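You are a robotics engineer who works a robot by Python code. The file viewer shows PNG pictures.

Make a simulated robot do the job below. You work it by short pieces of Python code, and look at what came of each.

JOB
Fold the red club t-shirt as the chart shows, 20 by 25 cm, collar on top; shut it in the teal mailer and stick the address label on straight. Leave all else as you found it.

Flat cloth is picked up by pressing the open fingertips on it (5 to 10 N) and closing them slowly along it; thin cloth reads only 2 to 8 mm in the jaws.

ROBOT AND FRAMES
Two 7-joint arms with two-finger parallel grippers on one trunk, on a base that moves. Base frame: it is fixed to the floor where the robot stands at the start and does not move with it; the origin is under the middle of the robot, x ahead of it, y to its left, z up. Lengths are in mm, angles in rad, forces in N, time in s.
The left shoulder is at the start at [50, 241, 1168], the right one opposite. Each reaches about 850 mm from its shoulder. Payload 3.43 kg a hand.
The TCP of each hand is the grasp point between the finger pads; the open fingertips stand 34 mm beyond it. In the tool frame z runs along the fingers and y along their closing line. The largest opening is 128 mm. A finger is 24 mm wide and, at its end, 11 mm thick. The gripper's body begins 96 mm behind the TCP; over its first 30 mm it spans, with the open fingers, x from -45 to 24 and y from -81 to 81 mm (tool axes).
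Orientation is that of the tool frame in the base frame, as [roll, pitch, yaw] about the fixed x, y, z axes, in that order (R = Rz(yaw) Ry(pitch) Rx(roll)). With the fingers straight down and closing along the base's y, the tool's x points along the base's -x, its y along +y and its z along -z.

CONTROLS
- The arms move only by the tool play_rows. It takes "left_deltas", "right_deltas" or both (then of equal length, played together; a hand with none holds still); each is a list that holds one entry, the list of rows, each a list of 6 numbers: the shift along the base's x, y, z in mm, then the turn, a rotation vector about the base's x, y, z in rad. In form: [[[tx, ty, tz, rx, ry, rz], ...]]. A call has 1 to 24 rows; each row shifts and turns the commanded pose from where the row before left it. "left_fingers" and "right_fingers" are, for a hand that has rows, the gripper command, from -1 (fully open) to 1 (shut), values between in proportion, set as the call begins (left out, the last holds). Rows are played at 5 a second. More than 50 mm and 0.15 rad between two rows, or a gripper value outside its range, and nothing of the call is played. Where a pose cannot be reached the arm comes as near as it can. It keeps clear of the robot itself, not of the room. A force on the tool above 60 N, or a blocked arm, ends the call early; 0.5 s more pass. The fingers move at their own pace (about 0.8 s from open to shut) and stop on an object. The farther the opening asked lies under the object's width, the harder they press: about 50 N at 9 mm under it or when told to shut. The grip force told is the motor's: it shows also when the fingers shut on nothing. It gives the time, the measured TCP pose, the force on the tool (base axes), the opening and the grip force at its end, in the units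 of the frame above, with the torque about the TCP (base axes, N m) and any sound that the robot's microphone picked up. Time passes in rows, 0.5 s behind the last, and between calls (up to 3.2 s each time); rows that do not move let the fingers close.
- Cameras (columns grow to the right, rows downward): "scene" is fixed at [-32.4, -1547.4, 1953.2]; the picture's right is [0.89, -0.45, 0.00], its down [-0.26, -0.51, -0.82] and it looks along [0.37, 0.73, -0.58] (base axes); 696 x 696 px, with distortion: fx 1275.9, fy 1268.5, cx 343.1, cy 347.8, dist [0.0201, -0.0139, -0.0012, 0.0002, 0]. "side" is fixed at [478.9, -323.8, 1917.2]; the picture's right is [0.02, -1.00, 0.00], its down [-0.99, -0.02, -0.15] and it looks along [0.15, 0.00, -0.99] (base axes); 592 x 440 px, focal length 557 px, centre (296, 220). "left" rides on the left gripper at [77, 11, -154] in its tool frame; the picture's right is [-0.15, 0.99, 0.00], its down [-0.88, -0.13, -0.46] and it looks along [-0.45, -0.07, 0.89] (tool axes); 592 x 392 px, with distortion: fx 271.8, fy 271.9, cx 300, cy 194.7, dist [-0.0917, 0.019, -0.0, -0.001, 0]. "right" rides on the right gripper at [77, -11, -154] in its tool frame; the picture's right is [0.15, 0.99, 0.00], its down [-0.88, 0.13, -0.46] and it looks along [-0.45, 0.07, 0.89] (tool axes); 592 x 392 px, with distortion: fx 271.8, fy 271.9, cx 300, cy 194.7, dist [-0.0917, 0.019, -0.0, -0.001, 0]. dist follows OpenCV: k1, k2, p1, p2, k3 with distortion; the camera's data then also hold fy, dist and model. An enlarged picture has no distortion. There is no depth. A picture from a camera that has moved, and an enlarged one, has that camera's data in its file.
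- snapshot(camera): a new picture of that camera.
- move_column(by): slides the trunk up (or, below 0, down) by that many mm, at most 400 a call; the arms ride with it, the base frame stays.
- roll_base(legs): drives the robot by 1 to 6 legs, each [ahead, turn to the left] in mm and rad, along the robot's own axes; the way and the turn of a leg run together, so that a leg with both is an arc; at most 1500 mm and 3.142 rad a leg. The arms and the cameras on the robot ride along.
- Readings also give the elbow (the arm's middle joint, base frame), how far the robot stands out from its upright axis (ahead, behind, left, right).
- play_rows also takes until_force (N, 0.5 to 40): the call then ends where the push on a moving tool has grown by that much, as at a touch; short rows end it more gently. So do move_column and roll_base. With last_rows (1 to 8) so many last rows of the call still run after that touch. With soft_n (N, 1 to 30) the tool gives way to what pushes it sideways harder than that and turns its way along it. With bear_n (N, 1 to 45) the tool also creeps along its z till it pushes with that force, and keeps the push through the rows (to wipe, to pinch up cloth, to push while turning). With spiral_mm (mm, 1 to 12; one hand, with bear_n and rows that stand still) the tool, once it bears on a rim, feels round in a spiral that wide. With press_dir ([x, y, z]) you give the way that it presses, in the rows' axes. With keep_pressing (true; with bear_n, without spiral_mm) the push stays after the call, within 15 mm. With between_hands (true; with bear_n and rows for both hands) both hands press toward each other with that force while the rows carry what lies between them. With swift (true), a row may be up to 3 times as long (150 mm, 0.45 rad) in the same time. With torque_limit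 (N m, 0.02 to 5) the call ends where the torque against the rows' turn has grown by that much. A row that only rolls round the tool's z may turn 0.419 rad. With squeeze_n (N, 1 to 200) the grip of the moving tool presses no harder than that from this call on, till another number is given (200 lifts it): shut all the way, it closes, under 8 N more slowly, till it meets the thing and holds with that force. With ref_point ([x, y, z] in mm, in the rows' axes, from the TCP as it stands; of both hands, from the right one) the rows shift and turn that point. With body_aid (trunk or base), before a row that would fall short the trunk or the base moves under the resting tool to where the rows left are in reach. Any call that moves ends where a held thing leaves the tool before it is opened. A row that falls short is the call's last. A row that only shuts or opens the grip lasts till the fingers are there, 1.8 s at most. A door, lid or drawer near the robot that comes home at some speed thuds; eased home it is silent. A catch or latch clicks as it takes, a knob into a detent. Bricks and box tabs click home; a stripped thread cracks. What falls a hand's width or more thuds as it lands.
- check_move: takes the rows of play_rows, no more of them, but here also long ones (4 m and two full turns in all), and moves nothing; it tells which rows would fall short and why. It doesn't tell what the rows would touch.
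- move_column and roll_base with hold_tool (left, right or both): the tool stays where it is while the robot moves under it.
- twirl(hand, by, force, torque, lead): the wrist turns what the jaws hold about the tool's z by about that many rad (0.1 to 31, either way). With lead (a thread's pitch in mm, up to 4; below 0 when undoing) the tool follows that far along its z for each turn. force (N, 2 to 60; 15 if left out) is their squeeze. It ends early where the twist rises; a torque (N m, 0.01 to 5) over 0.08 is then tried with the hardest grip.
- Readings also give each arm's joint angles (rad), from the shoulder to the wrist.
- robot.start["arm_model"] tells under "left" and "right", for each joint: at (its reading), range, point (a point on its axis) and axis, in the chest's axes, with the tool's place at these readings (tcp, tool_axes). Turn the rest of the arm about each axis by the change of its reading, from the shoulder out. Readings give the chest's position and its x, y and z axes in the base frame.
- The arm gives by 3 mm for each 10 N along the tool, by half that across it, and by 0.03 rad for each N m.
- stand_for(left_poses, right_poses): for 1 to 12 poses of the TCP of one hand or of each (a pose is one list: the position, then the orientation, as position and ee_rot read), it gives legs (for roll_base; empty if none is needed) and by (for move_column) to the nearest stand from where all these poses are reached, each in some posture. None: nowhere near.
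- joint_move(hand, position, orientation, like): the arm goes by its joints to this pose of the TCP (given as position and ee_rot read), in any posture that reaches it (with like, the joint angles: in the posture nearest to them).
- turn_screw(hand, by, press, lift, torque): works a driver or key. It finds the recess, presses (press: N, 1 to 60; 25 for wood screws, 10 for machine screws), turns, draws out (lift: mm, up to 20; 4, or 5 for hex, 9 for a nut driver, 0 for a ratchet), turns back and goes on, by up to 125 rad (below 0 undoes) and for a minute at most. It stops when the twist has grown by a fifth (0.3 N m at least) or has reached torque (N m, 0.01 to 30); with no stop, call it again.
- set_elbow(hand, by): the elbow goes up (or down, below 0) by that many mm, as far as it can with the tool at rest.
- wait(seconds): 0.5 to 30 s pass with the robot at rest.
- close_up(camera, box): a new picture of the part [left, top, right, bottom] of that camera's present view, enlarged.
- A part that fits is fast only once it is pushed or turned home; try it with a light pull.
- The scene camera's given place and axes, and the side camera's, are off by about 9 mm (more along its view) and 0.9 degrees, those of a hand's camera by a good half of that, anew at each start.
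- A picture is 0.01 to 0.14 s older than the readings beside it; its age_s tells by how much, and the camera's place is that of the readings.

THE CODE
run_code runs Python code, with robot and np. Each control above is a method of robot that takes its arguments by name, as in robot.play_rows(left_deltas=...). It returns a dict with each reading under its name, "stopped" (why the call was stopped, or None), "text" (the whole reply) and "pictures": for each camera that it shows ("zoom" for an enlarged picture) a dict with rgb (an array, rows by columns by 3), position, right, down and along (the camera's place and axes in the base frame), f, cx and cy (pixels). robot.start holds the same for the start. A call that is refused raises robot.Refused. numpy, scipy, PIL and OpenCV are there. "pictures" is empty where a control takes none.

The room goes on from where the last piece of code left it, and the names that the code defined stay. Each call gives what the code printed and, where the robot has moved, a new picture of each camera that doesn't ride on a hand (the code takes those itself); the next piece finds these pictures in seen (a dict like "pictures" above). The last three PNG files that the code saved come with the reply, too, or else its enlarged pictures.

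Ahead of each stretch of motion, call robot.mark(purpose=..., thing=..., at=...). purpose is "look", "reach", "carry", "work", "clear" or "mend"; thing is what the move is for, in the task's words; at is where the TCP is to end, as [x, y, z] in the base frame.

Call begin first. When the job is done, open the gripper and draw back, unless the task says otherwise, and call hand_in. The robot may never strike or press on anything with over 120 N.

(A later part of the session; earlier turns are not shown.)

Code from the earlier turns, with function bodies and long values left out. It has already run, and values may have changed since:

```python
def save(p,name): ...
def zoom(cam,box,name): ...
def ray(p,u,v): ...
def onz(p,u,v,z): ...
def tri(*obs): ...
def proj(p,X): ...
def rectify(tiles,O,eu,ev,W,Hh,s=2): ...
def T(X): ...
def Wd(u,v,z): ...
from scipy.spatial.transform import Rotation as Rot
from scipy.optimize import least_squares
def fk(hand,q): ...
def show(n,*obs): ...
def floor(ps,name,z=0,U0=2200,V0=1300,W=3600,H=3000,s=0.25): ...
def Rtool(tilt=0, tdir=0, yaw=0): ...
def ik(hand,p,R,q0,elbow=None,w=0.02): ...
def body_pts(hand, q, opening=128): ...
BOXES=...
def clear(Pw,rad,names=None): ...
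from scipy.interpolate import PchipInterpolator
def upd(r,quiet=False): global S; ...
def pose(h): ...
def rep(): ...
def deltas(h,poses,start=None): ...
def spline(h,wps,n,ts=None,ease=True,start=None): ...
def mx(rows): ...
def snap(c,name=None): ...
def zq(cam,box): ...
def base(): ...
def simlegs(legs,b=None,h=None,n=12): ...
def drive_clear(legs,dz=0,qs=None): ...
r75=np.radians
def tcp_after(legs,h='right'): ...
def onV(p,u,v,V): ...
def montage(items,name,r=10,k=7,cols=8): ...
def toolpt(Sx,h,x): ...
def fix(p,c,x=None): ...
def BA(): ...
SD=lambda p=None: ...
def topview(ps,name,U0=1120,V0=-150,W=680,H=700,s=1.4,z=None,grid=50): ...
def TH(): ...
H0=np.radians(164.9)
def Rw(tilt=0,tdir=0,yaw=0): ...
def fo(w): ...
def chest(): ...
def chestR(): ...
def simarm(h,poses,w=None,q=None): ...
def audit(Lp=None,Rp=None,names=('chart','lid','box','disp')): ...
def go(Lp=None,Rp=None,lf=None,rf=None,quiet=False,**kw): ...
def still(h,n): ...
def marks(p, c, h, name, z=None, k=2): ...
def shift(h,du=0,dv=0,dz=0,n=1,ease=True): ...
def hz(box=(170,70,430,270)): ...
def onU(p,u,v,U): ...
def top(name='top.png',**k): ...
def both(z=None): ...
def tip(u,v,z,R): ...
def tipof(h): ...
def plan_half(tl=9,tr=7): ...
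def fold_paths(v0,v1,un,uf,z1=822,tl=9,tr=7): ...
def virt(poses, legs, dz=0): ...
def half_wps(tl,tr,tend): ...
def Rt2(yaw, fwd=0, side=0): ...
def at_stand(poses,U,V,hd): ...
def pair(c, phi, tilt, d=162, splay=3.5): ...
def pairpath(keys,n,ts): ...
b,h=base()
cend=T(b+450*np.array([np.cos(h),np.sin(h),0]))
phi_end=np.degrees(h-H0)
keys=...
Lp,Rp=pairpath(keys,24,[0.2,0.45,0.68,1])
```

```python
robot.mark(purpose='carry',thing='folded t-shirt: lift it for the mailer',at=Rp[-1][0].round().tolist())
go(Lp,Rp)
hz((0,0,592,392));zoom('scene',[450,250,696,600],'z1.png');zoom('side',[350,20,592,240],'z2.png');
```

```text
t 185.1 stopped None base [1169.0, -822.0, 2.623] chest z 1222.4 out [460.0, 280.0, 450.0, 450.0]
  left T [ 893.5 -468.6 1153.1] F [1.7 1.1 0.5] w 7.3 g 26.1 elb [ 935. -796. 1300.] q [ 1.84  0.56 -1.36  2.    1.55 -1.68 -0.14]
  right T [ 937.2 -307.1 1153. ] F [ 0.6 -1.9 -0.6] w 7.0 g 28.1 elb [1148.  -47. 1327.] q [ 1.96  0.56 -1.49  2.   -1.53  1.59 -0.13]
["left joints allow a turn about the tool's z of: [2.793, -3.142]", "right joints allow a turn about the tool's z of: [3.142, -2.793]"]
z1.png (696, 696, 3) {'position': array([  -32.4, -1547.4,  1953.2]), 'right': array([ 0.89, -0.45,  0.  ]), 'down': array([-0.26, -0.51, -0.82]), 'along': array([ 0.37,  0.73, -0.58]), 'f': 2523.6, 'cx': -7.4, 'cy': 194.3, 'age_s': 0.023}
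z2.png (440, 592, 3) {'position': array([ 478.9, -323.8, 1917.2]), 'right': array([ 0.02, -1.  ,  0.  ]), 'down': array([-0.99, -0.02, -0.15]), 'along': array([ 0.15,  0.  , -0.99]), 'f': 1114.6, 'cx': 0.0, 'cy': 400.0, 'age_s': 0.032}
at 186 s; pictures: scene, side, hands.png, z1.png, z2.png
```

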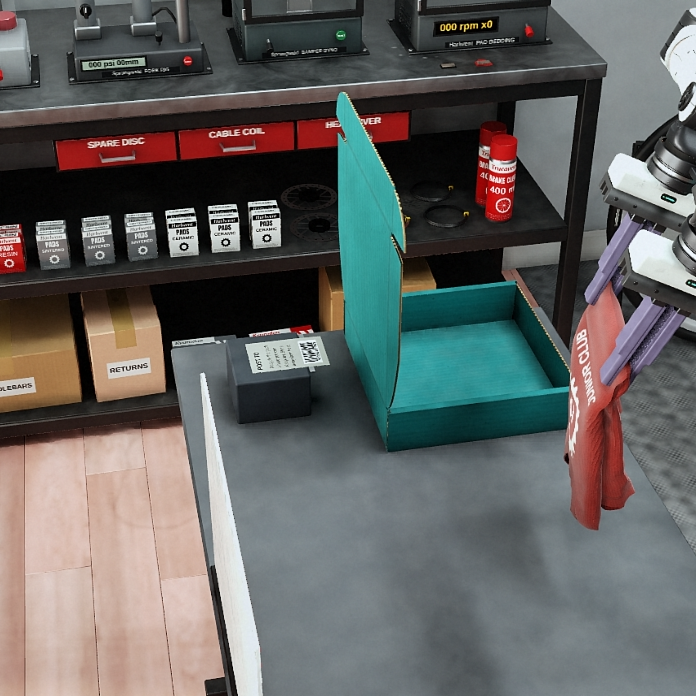

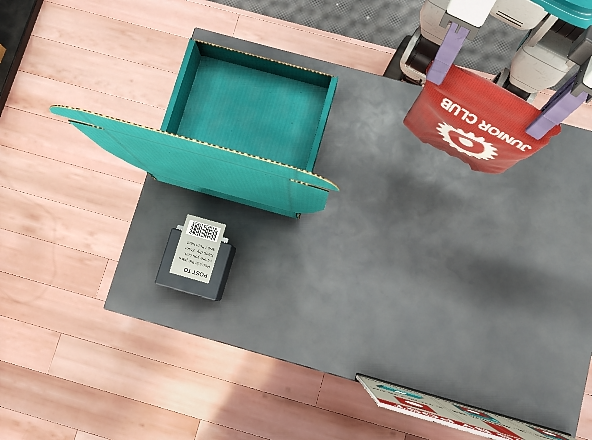

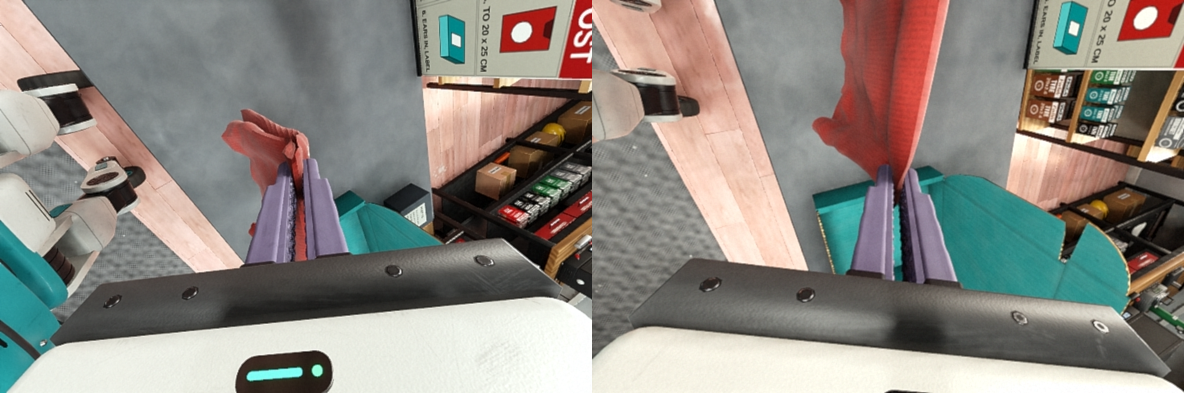

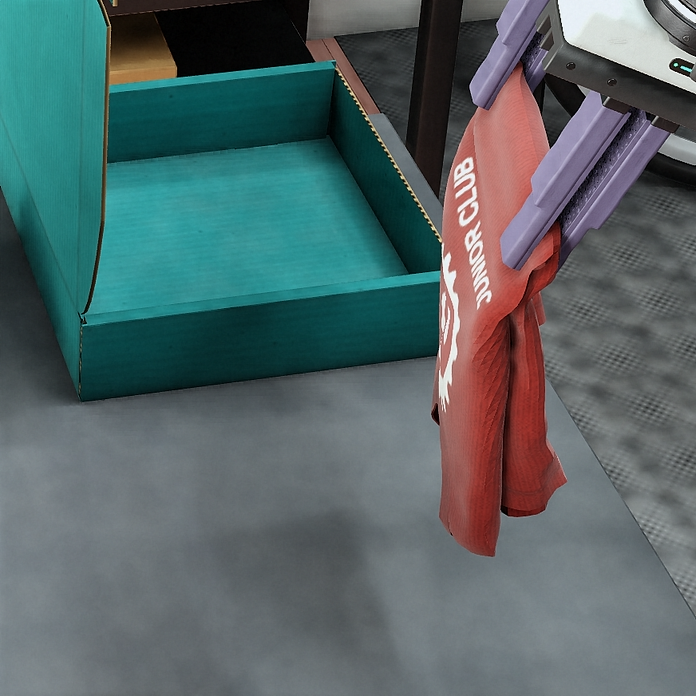

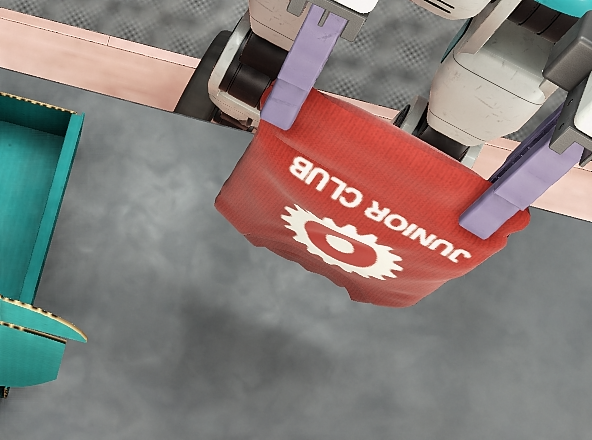

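```python
za=zq('scene',[450,250,696,600]);zb=zq('side',[350,20,592,240])
show('collar tip',(fix(za,'scene'),442,518),(fix(zb,'side'),351,301));show('shoulder',(fix(za,'scene'),493,556),(fix(zb,'side'),405,306));show('shoulder R',(fix(za,'scene'),434,420),(fix(zb,'side'),216,206))
def solve_legs(f,x0,U,V,hd):
    def res(x):
        b,h=simlegs(f(x))[-1];t=T(b);return [t[0]-U,t[1]-V,500*((h-r75(hd-14.5)+np.pi)%(2*np.pi)-np.pi)]
    s=least_squares(res,x0);return [[float(a),float(t)] for a,t in f(s.x)]
legs=solve_legs(lambda x:[[x[0],r75(-78)],[x[1],0],[130,x[2]]],[-60,400,1.6],1352,-4,179.4);print(legs)
drive_clear(legs)
```

```text
collar tip [ 865.19 -440.17  913.04] [0.4, 0.4]
shoulder [ 874.62 -487.64  921.16] [4.3, 4.3]
shoulder R [ 926.42 -302.04  872.11] [9.6, 9.6]
[[-121.19574929997326, -1.361356816555577], [505.8854049533226, 0.0], [130.0, 1.6164047530942263]]
end [1352.   -4.    0.] 179.4 {'chart': 402, 'lid': 146, 'disp': 334, 'table': 118, 'box': 197, 'bench': 628, 'machines': 548, 'shelf': 1209, 'bike': 424}
at 186 s; pictures: 310_zoom.png, 311_zoom.png
```

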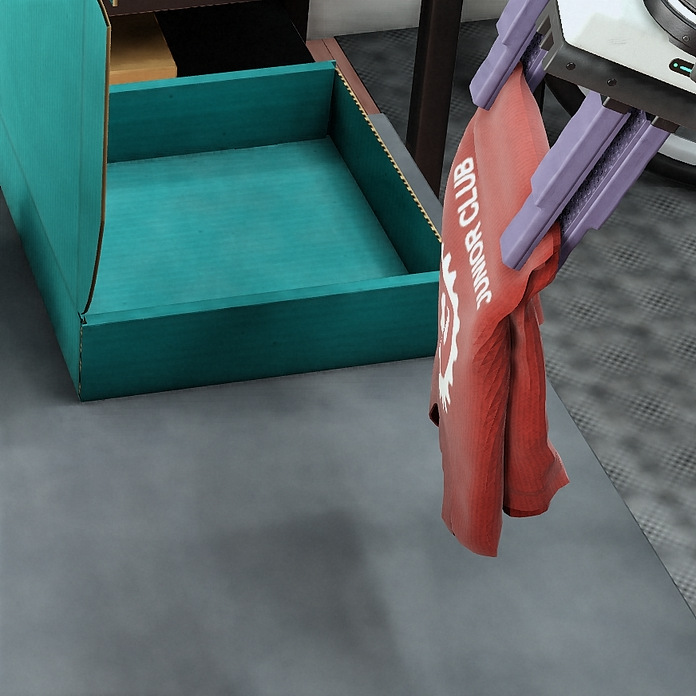

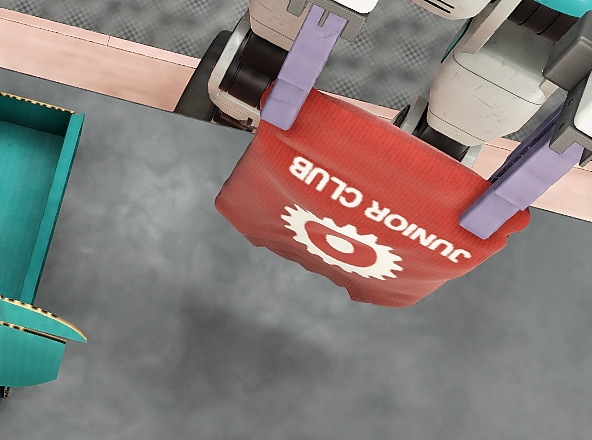

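```python
robot.mark(purpose='carry',thing='folded t-shirt: to the teal mailer',at=tcp_after(legs))
upd(robot.roll_base(legs=legs));print(T(base()[0]),TH(),tipof('left'),tipof('right'))
Lb1=snap('left');Rb1=snap('right')
hz((0,0,592,392));zoom('scene',[330,60,696,470],'z1.png');zoom('side',[130,0,370,180],'z2.png');
```

```text
t 195.9 stopped None base [1319.8, -345.5, 2.871] chest z 1222.4 out [460.0, 280.0, 450.0, 450.0]
  left T [ 920.9  -77.4 1152.6] F [ 0.5 -0.6 -0.9] w 7.2 g 26.1 elb [1041. -386. 1299.] q [ 1.84  0.56 -1.36  2.    1.55 -1.68 -0.14]
  right T [ 924.    89.9 1152.6] F [ 1.3 -0.1 -1. ] w 6.9 g 27.1 elb [1065.  393. 1327.] q [ 1.96  0.56 -1.49  2.   -1.53  1.59 -0.13]
[1364.27   -4.04    0.  ] 178.99618298205934 [ 908.1   -74.89 1121.21] [ 911.1    88.34 1121.19]
z1.png (696, 696, 3) {'position': array([  -32.4, -1547.4,  1953.2]), 'right': array([ 0.89, -0.45,  0.  ]), 'down': array([-0.26, -0.51, -0.82]), 'along': array([ 0.37,  0.73, -0.58]), 'f': 2156.3, 'cx': 95.0, 'cy': 488.2, 'age_s': 0.027}
z2.png (440, 592, 3) {'position': array([ 478.9, -323.8, 1917.2]), 'right': array([ 0.02, -1.  ,  0.  ]), 'down': array([-0.99, -0.02, -0.15]), 'along': array([ 0.15,  0.  , -0.99]), 'f': 1362.3, 'cx': 408.4, 'cy': 537.8, 'age_s': 0.026}
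at 197 s; pictures: scene, side, hands.png, z1.png, z2.png
```

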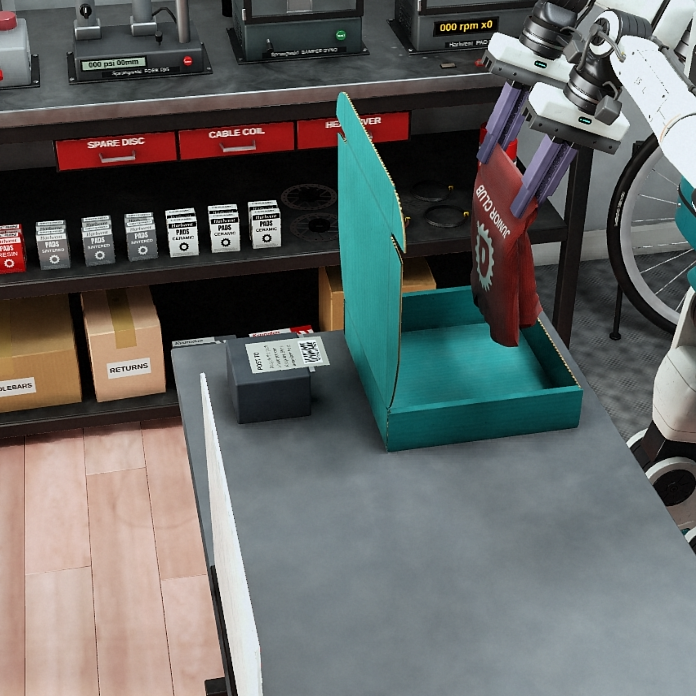

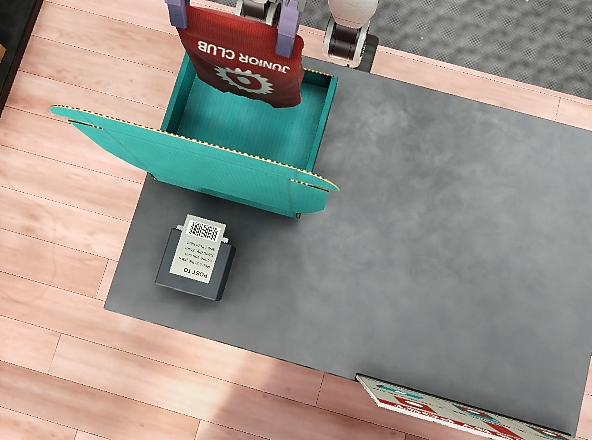

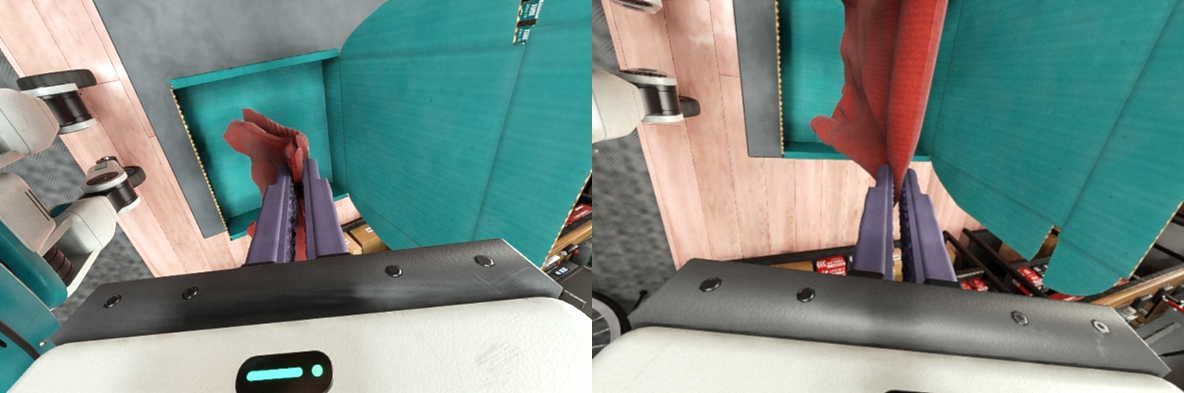

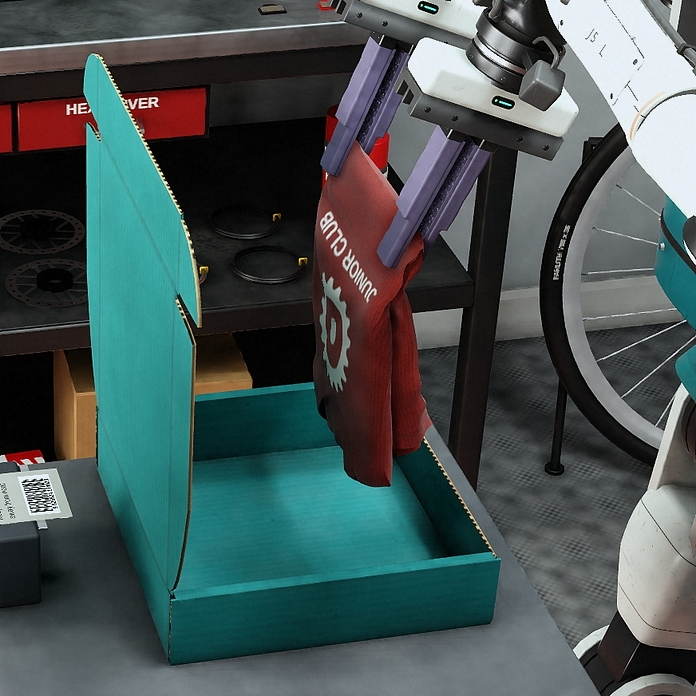

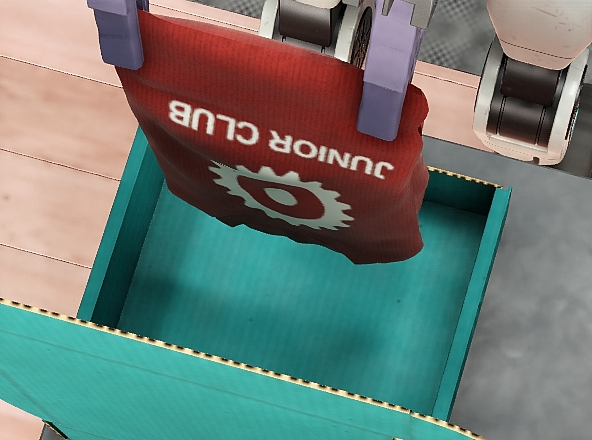

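```python
a,b=hz((0,0,592,392))
for u,v in [(171,80),(337,49),(228,240),(347,195)]:print(T(onz(fix(a,'left'),u,v,872)))
for u,v in [(192,158),(338,160)]:print(T(onz(fix(b,'right'),u,v,872)))
c0=(tipof('left')+tipof('right'))/2
keys=[(c0[0],c0[1],c0[2],-0.4,22),(800,-2,1095,0,38),(748,-3,1045,0,45),(752,-3,1018,0,45),(790,-3,985,0,45),(855,-3,925,0,43),(903,-3,875,0,41),(921,-3,850,0,40)]
ts=[0.2,0.38,0.46,0.58,0.76,0.9,1]
Lp,Rp=pairpath(keys,24,ts)
audit(Lp,Rp)
```

```text
[ 990.91 -153.28  872.  ]
[ 718.92 -149.25  872.  ]
[1003.98  145.73  872.  ]
[720.69 147.87 872.  ]
[995.84 149.41 872.  ]
[716.11 149.14 872.  ]
left err 0.0 {'chart': 367, 'lid': 11, 'disp': 161, 'box': -13} qend [ 1.24  0.58 -1.9   2.23  0.33 -1.48  0.28] step (np.float64(23.9), np.float64(0.051))
right err 0.0 {'chart': 491, 'lid': 13, 'disp': 158, 'box': -13} qend [ 1.35  0.48 -2.01  2.2  -2.76  1.45  0.39] step (np.float64(23.9), np.float64(0.051))
arm-arm 24
every row is in reach
at 197 s; pictures: scene, side, hands.png
```

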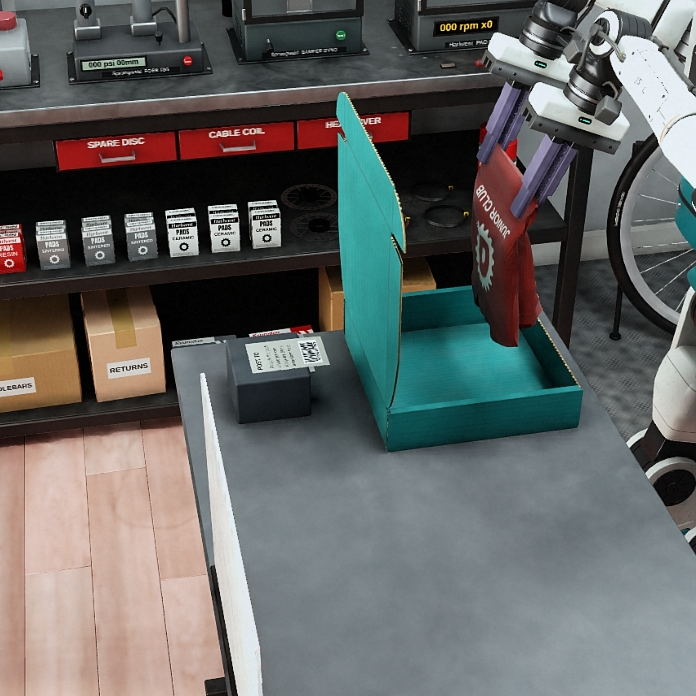

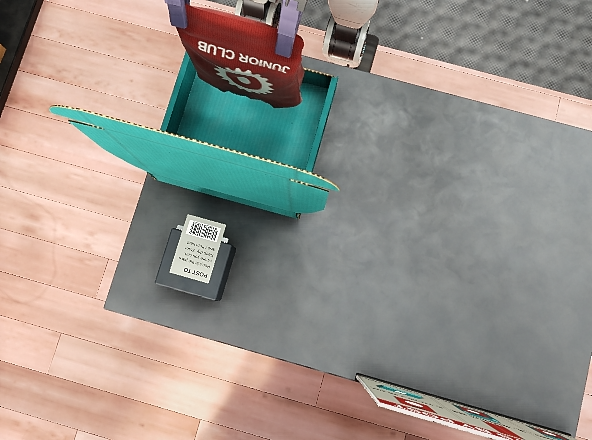

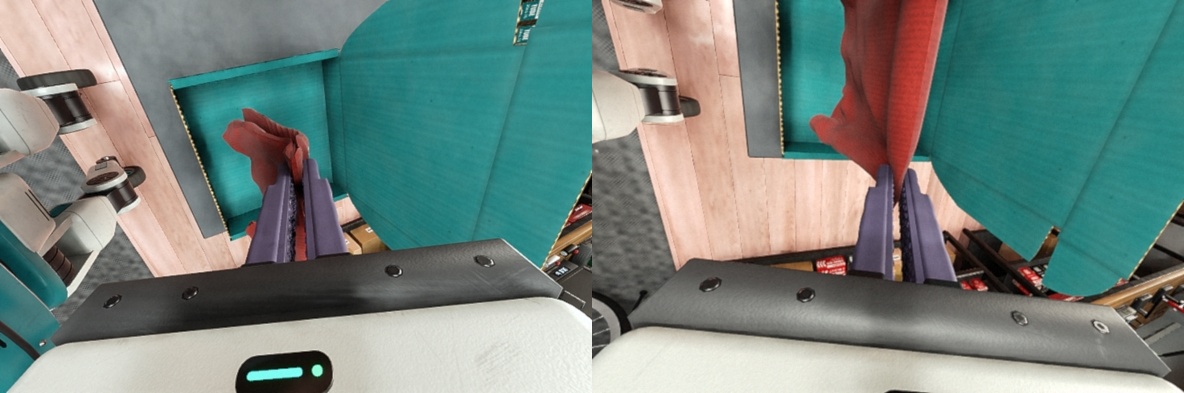

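```python
keys=[(c0[0],c0[1],c0[2],-0.4,22),(803,-2,1095,-0.3,38),(752,-3,1045,-0.3,45),(755,-3,1018,-0.3,45),(792,-3,985,-0.3,45),(856,-3,925,-0.3,43),(903,-3,877,-0.3,41),(920,-3,852,-0.3,40)]
Lp,Rp=pairpath(keys,24,ts)
robot.mark(purpose='carry',thing='folded t-shirt: into the mailer, collar on top',at=Rp[-1][0].round().tolist())
go(Lp,Rp)
hz((0,0,592,392));zoom('scene',[370,230,620,480],'z1.png');zoom('side',[140,20,360,185],'z2.png');
```

```text
t 202.8 stopped None base [1319.8, -345.5, 2.871] chest z 1222.5 out [450.0, 280.0, 460.0, 430.0]
  left T [940.8 -86.8 877.8] F [ 1.3 -0.2  0.6] w 7.2 g 25.7 elb [1051. -393. 1129.] q [ 1.24  0.59 -1.89  2.24  0.33 -1.47  0.27]
  right T [943.4  79.4 878.2] F [ 1.7 -1.3  0.1] w 6.8 g 27.4 elb [1040.  369. 1157.] q [ 1.37  0.47 -2.02  2.2  -2.75  1.45  0.41]
["left joints allow a turn about the tool's z of: [4.014, -4.014]", "right joints allow a turn about the tool's z of: [2.793, -4.014]"]
z1.png (696, 696, 3) {'position': array([  -32.4, -1547.4,  1953.2]), 'right': array([ 0.89, -0.45,  0.  ]), 'down': array([-0.26, -0.51, -0.82]), 'along': array([ 0.37,  0.73, -0.58]), 'f': 3532.1, 'cx': -72.3, 'cy': 327.7, 'age_s': 0.03}
z2.png (440, 592, 3) {'position': array([ 478.9, -323.8, 1917.2]), 'right': array([ 0.02, -1.  ,  0.  ]), 'down': array([-0.99, -0.02, -0.15]), 'along': array([ 0.15,  0.  , -0.99]), 'f': 1486.1, 'cx': 418.7, 'cy': 533.3, 'age_s': 0.04}
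at 203 s; pictures: scene, side, hands.png, z1.png, z2.png
```

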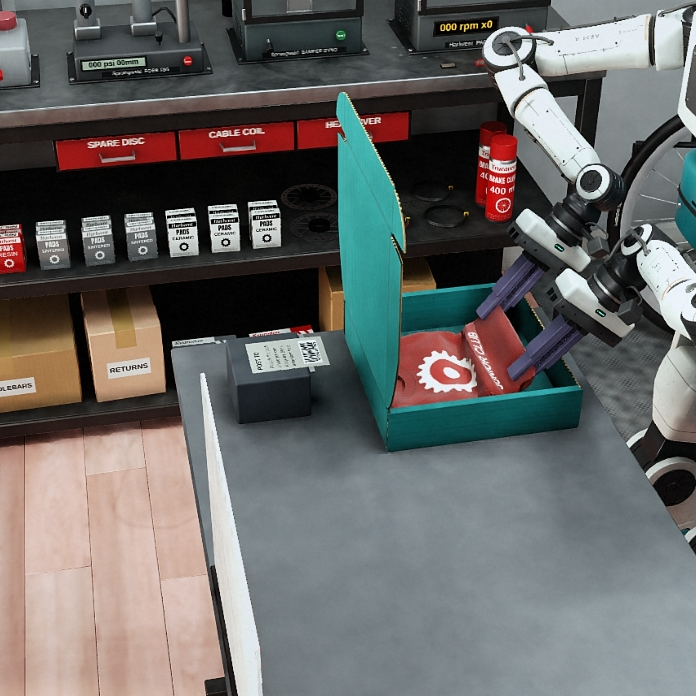

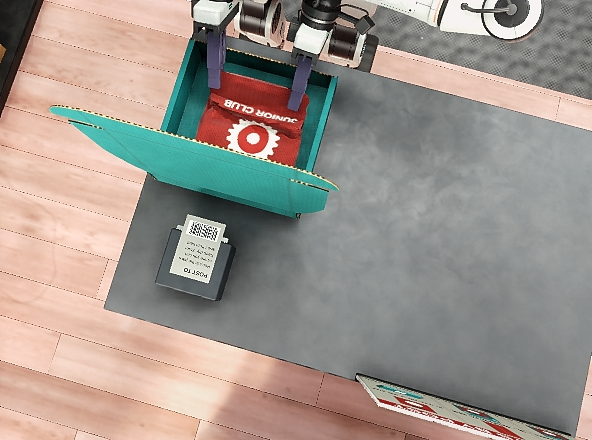

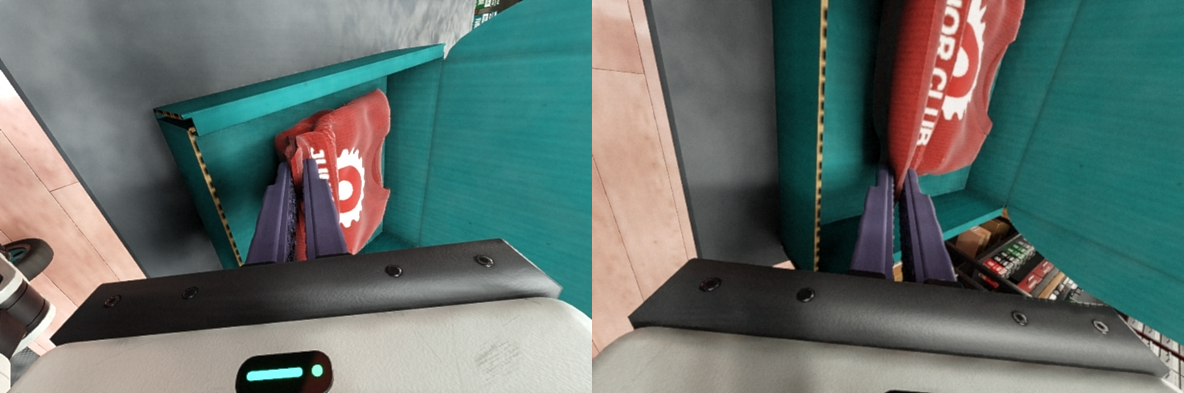

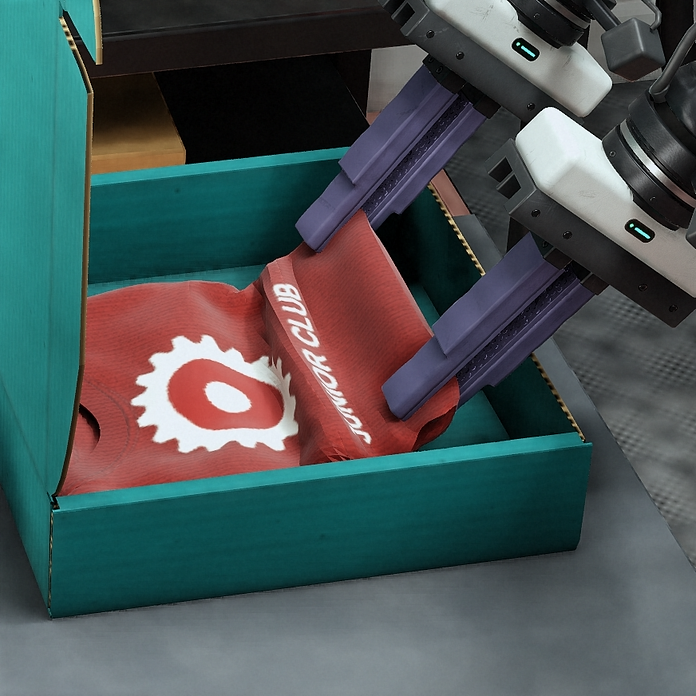

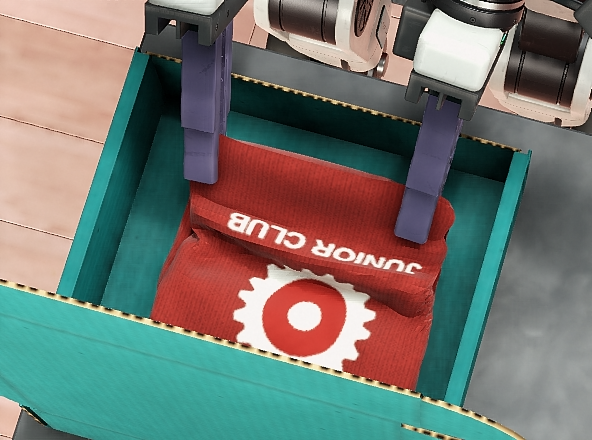

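```python
a,b=hz((0,0,592,392))
show('tip L',(fix(a,'left'),389,124),(fix(b,'right'),426,33))
show('tip R',(fix(a,'left'),390,190),(fix(b,'right'),400,123))
for z in (805,815):print([T(onz(fix(a,'left'),u,v,z)).round().tolist() for u,v in [(389,124),(390,190),(384,92),(381,222)]])
zc=zq('scene',[370,230,620,480]);zd=zq('side',[140,20,360,185])
show('gear',(fix(zc,'scene'),228,396),(fix(zd,'side'),302,316));show('crease R',(fix(zc,'scene'),363,210),(fix(zd,'side'),222,138))
zoom('left',[250,60,450,270],'z1.png');
```

```text
tip L [738.64 -66.43 823.17] [1.2, 1.2]
tip R [740.24  33.39 827.09] [0.4, 0.4]
[[711.0, -56.0, 805.0], [702.0, 60.0, 805.0], [725.0, -103.0, 805.0], [728.0, 114.0, 805.0]]
[[728.0, -62.0, 815.0], [719.0, 48.0, 815.0], [741.0, -107.0, 815.0], [743.0, 99.0, 815.0]]
gear [843.52 -19.92 828.54] [0.5, 0.5]
crease R [944.08  64.31 882.43] [0.8, 0.8]
z1.png (393, 592, 3) {'position': array([ 949.6, -426.1,  999.7]), 'right': array([-0.69,  0.34,  0.64]), 'down': array([0.64, 0.71, 0.31]), 'along': array([-0.35,  0.62, -0.7 ]), 'f': 485.6, 'cx': 200.4, 'cy': 253.0, 'age_s': 0.04}
at 203 s; pictures: hands.png, z1.png
```

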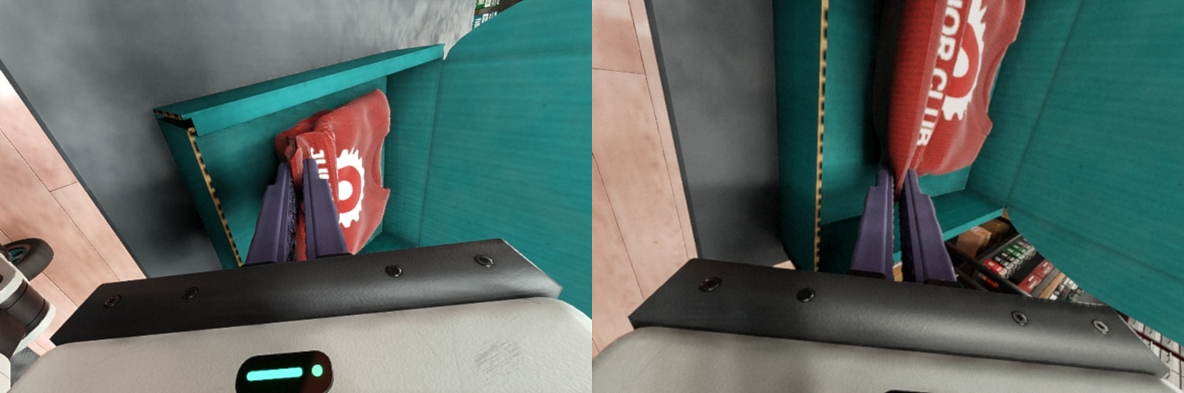

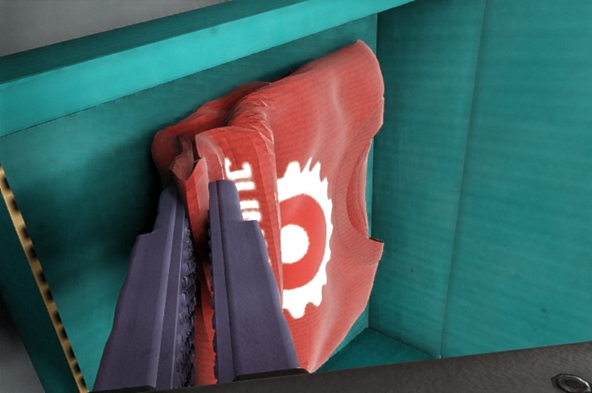

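```python
zoom('left',[345,80,425,230],'z1.png');zoom('right',[340,0,460,180],'z2.png');zoom('scene',[385,320,485,420],'z3.png');
```

```text
z1.png (393, 592, 3) {'position': array([ 949.6, -426.1,  999.7]), 'right': array([-0.69,  0.34,  0.64]), 'down': array([0.64, 0.71, 0.31]), 'along': array([-0.35,  0.62, -0.7 ]), 'f': 687.9, 'cx': 74.5, 'cy': 301.1, 'age_s': 0.04}
z2.png (393, 592, 3) {'position': array([1023.1, -254.8,  992. ]), 'right': array([-0.76,  0.06,  0.65]), 'down': array([0.39, 0.83, 0.39]), 'along': array([-0.52,  0.55, -0.66]), 'f': 545.9, 'cx': 81.8, 'cy': 422.1, 'age_s': 0.029}
z3.png (696, 696, 3) {'position': array([  -32.4, -1547.4,  1953.2]), 'right': array([ 0.89, -0.45,  0.  ]), 'down': array([-0.26, -0.51, -0.82]), 'along': array([ 0.37,  0.73, -0.58]), 'f': 8824.6, 'cx': -287.8, 'cy': 193.4, 'age_s': 0.029}
at 203 s; pictures: z1.png, z2.png, z3.png
```

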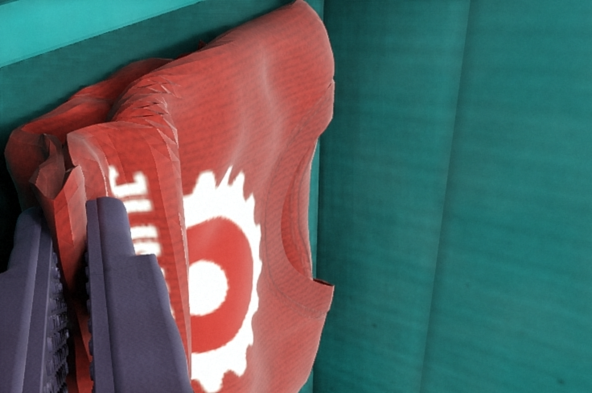

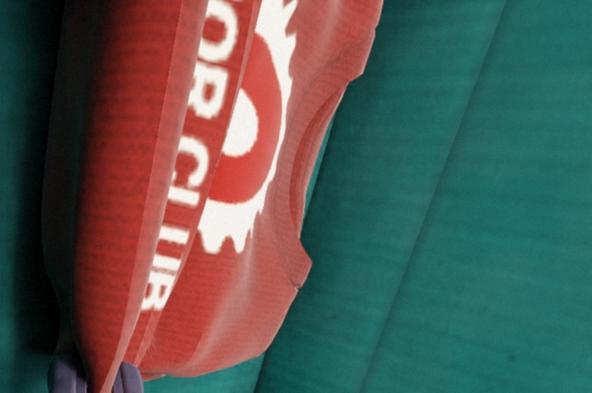

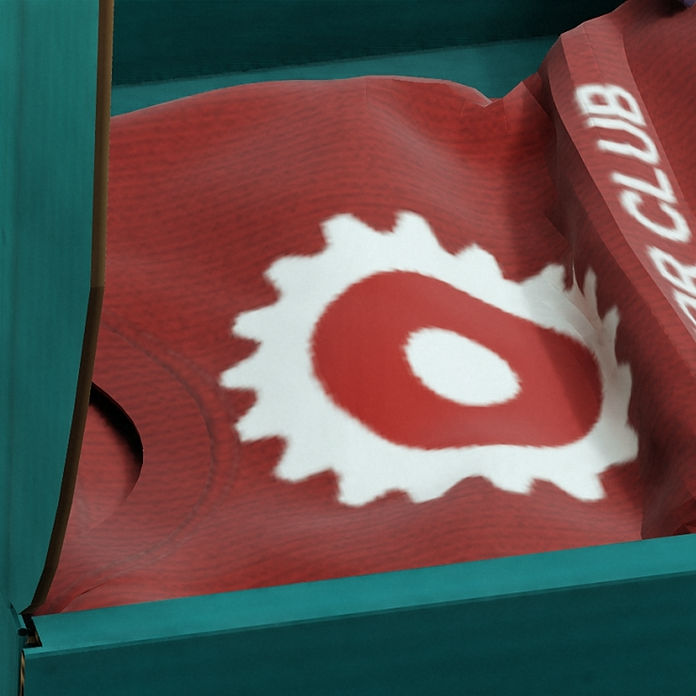

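```python
c0=(tipof('left')+tipof('right'))/2
keys=[(c0[0],c0[1],c0[2],-0.3,40),(940,0,848,-0.3,31),(955,3,843,-0.3,20)]
Lp,Rp=pairpath(keys,8,[0.5,1])
robot.mark(purpose='carry',thing='folded t-shirt: draw it flat in the mailer',at=Rp[-1][0].round().tolist())
go(Lp,Rp)
hz((200,30,500,300));zoom('scene',[370,230,620,480],'z1.png');zoom('side',[140,20,360,185],'z2.png');
```

```text
t 205.4 stopped None base [1319.8, -345.5, 2.871] chest z 1222.5 out [420.0, 280.0, 460.0, 450.0]
  left T [965.  -79.6 875.6] F [-0.3 -1.   1.2] w 7.2 g 25.5 elb [1045. -393. 1145.] q [ 1.29  0.59 -1.74  2.16  0.83 -1.4   0.1 ]
  right T [967.1  85.6 875.8] F [ 0.9 -0.6 -1. ] w 6.8 g 27.3 elb [1045.  389. 1180.] q [ 1.44  0.54 -1.89  2.14 -2.24  1.29  0.17]
["left joints allow a turn about the tool's z of: [3.665, -4.014]", "right joints allow a turn about the tool's z of: [3.665, -3.665]"]
z1.png (696, 696, 3) {'position': array([  -32.4, -1547.4,  1953.2]), 'right': array([ 0.89, -0.45,  0.  ]), 'down': array([-0.26, -0.51, -0.82]), 'along': array([ 0.37,  0.73, -0.58]), 'f': 3532.1, 'cx': -72.3, 'cy': 327.7, 'age_s': 0.029}
z2.png (440, 592, 3) {'position': array([ 478.9, -323.8, 1917.2]), 'right': array([ 0.02, -1.  ,  0.  ]), 'down': array([-0.99, -0.02, -0.15]), 'along': array([ 0.15,  0.  , -0.99]), 'f': 1486.1, 'cx': 418.7, 'cy': 533.3, 'age_s': 0.04}
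at 205 s; pictures: scene, side, hands.png, z1.png, z2.png
```

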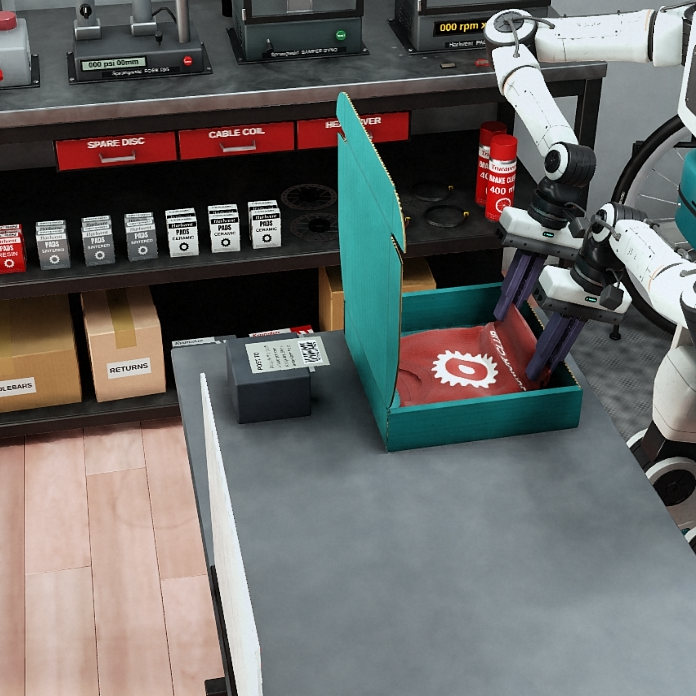

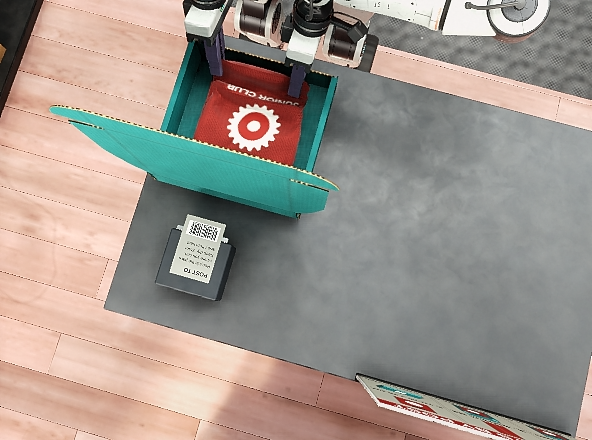

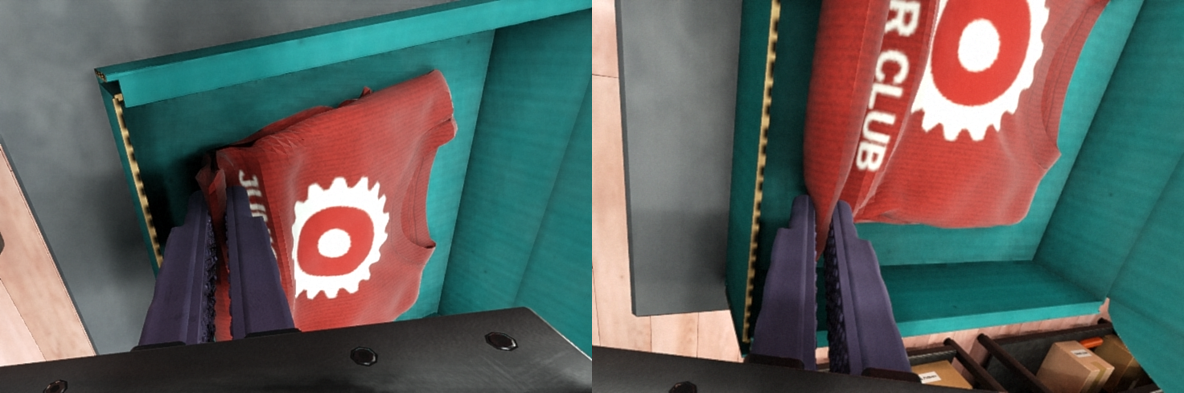

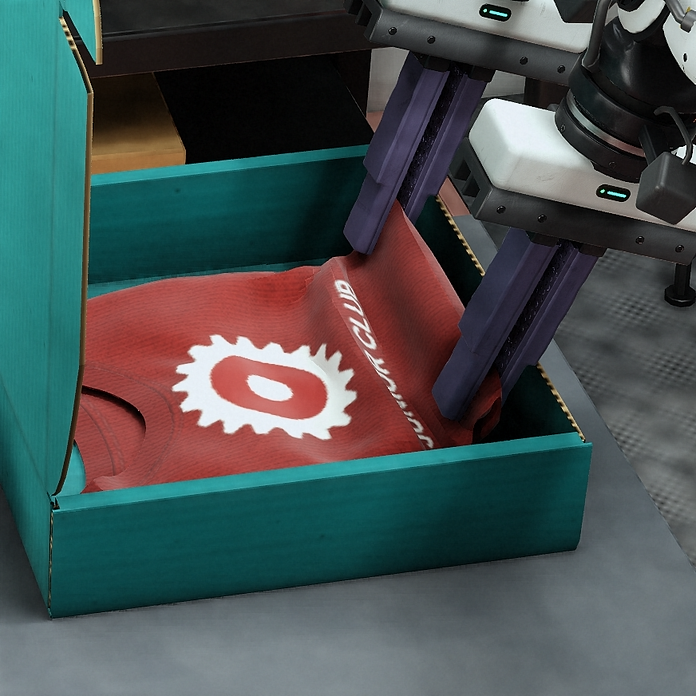

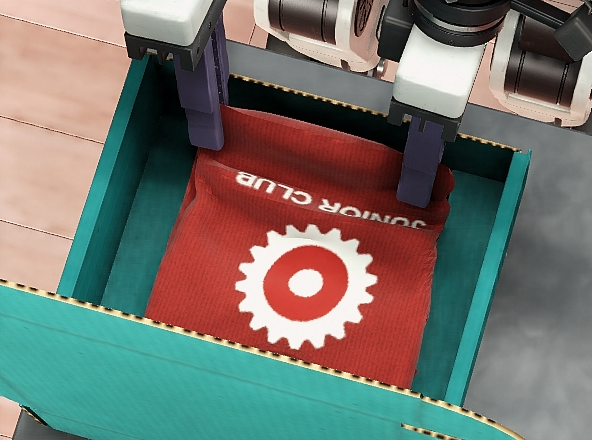

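```python
rep()
print(BOXES)
```

```text
t 205.4 stopped None base [1319.8, -345.5, 2.871] chest z 1222.5 out [420.0, 280.0, 460.0, 450.0]
  left T [965.  -79.6 875.6] F [-0.3 -1.   1.2] w 7.2 g 25.5 elb [1045. -393. 1145.] q [ 1.29  0.59 -1.74  2.16  0.83 -1.4   0.1 ]
  right T [967.1  85.6 875.8] F [ 0.9 -0.6 -1. ] w 6.8 g 27.3 elb [1045.  389. 1180.] q [ 1.44  0.54 -1.89  2.14 -2.24  1.29  0.17]
{'chart': ([432, -770, 790], [460, -335, 1115]), 'lid': ([703, -215, 790], [722, 215, 1225]), 'disp': ([505, -50, 790], [660, 80, 880]), 'table': ([437, -772, 755], [1055, 177, 799.0]), 'box': ([710, -158, 790], [1002, 150, 874]), 'bench': ([-600, 985, 0], [1560, 1500, 870]), 'machines': ([-600, 1080, 850], [1500, 1500, 1400]), 'shelf': ([-900, -1050, 0], [-385, 300, 1900]), 'bike': ([1650, 850, 0], [3000, 1400, 1100])}
at 205 s; pictures: none, as the robot has not moved
```

```python
ps=fix(zq('side',[130,20,330,200]),'side')
save(ps,'side_z.png')
a=topview([ps],'top.png',U0=1030,V0=200,W=400,H=360,s=2.4,z=828)
a,b=hz((100,30,500,330))
```

```text
at 205 s; pictures: side_z.png, top.png, hands.png
```

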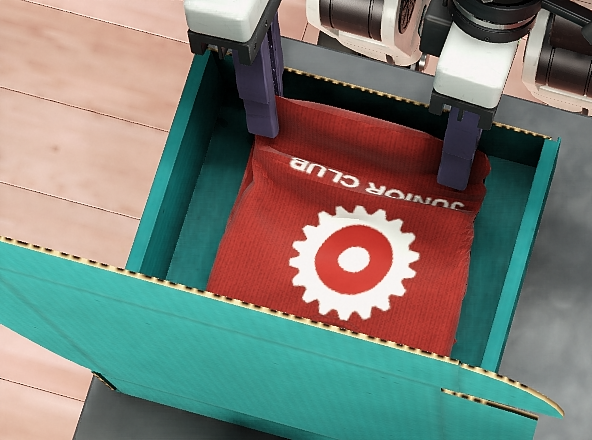

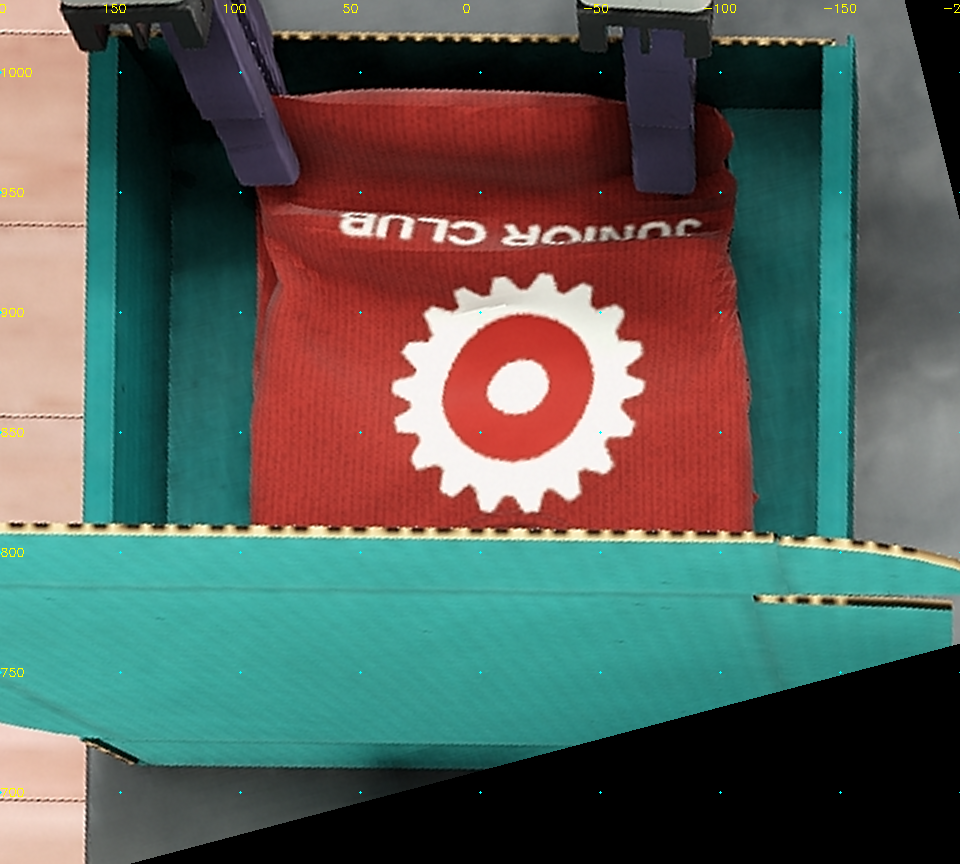

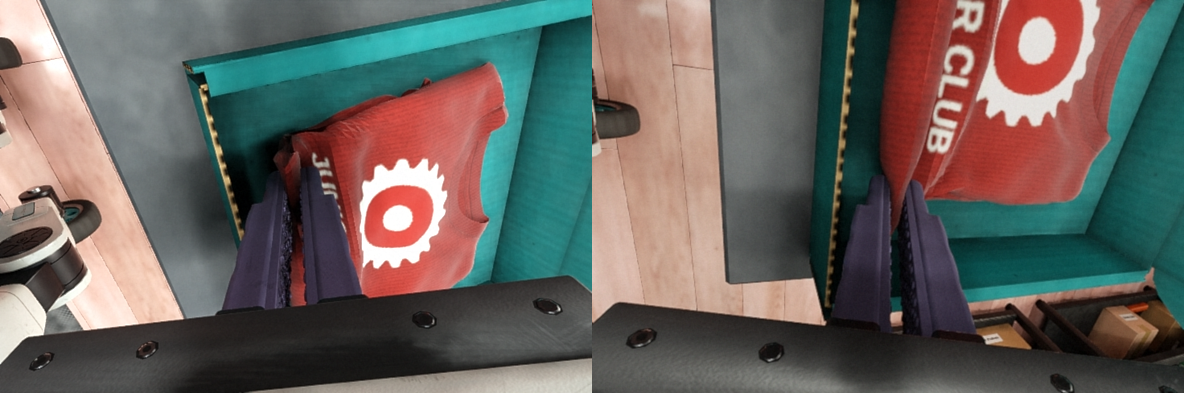

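```python
pl=zq('left',[300,50,490,270]); pr=zq('right',[310,0,500,200])
save(pl,'l.png'); save(pr,'r.png')
print(pl['rgb'].shape,pr['rgb'].shape)
pl2=zq('left',[220,80,380,230]); save(pl2,'l2.png')
```

```text
(393, 592, 3) (393, 592, 3)
at 205 s; pictures: l.png, r.png, l2.png
```

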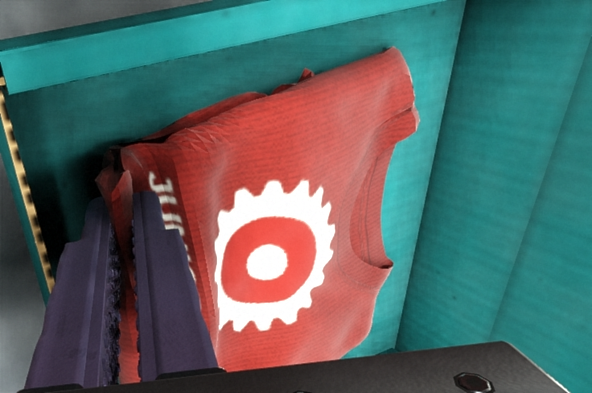

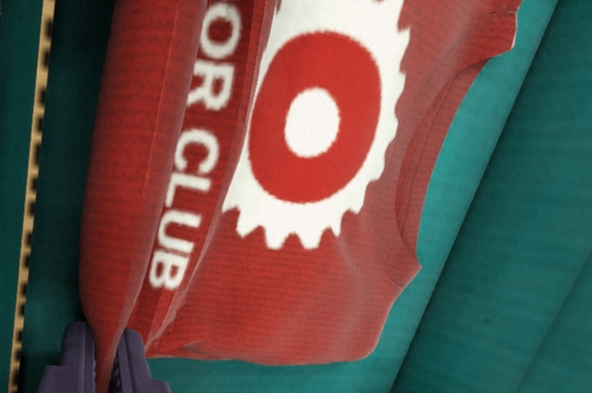

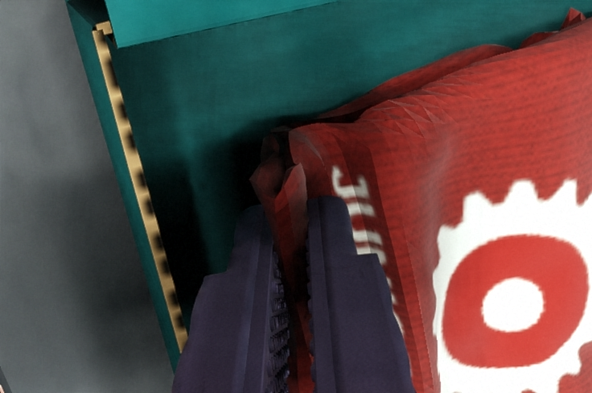

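```python
L=fix(pl,'left');Rr=fix(pr,'right')
show('collar R',(L,393,266),(Rr,421,266))
show('collar L',(L,417,130),(Rr,515,47))
show('gear',(L,267,263),(Rr,313,122))
show('R shoulder',(L,369,335),(Rr,375,350))
show('neck front',(L,352,228),(Rr,398,195))
show('neck back',(L,381,215),(Rr,421,205))
for z in (810,820,830): print(z,T(onz(L,395,47,z)),T(onz(L,412,80,z)))
```

```text
collar R [749.95  41.26 812.25] [0.1, 0.1]
collar L [759.   -63.32 820.73] [0.5, 0.5]
gear [870.08 -14.12 829.1 ] [0.4, 0.4]
R shoulder [774.16  89.49 822.23] [0.6, 0.6]
neck front [777.37   6.03 800.71] [2.4, 2.4]
neck back [744.91   8.98 792.72] [1.1, 1.1]
810 [ 773.78 -111.4   810.  ] [757.3  -90.46 810.  ]
820 [ 784.89 -113.88  820.  ] [769.19 -93.94 820.  ]
830 [ 796.   -116.36  830.  ] [781.09 -97.42 830.  ]
at 205 s; pictures: none, as the robot has not moved
```

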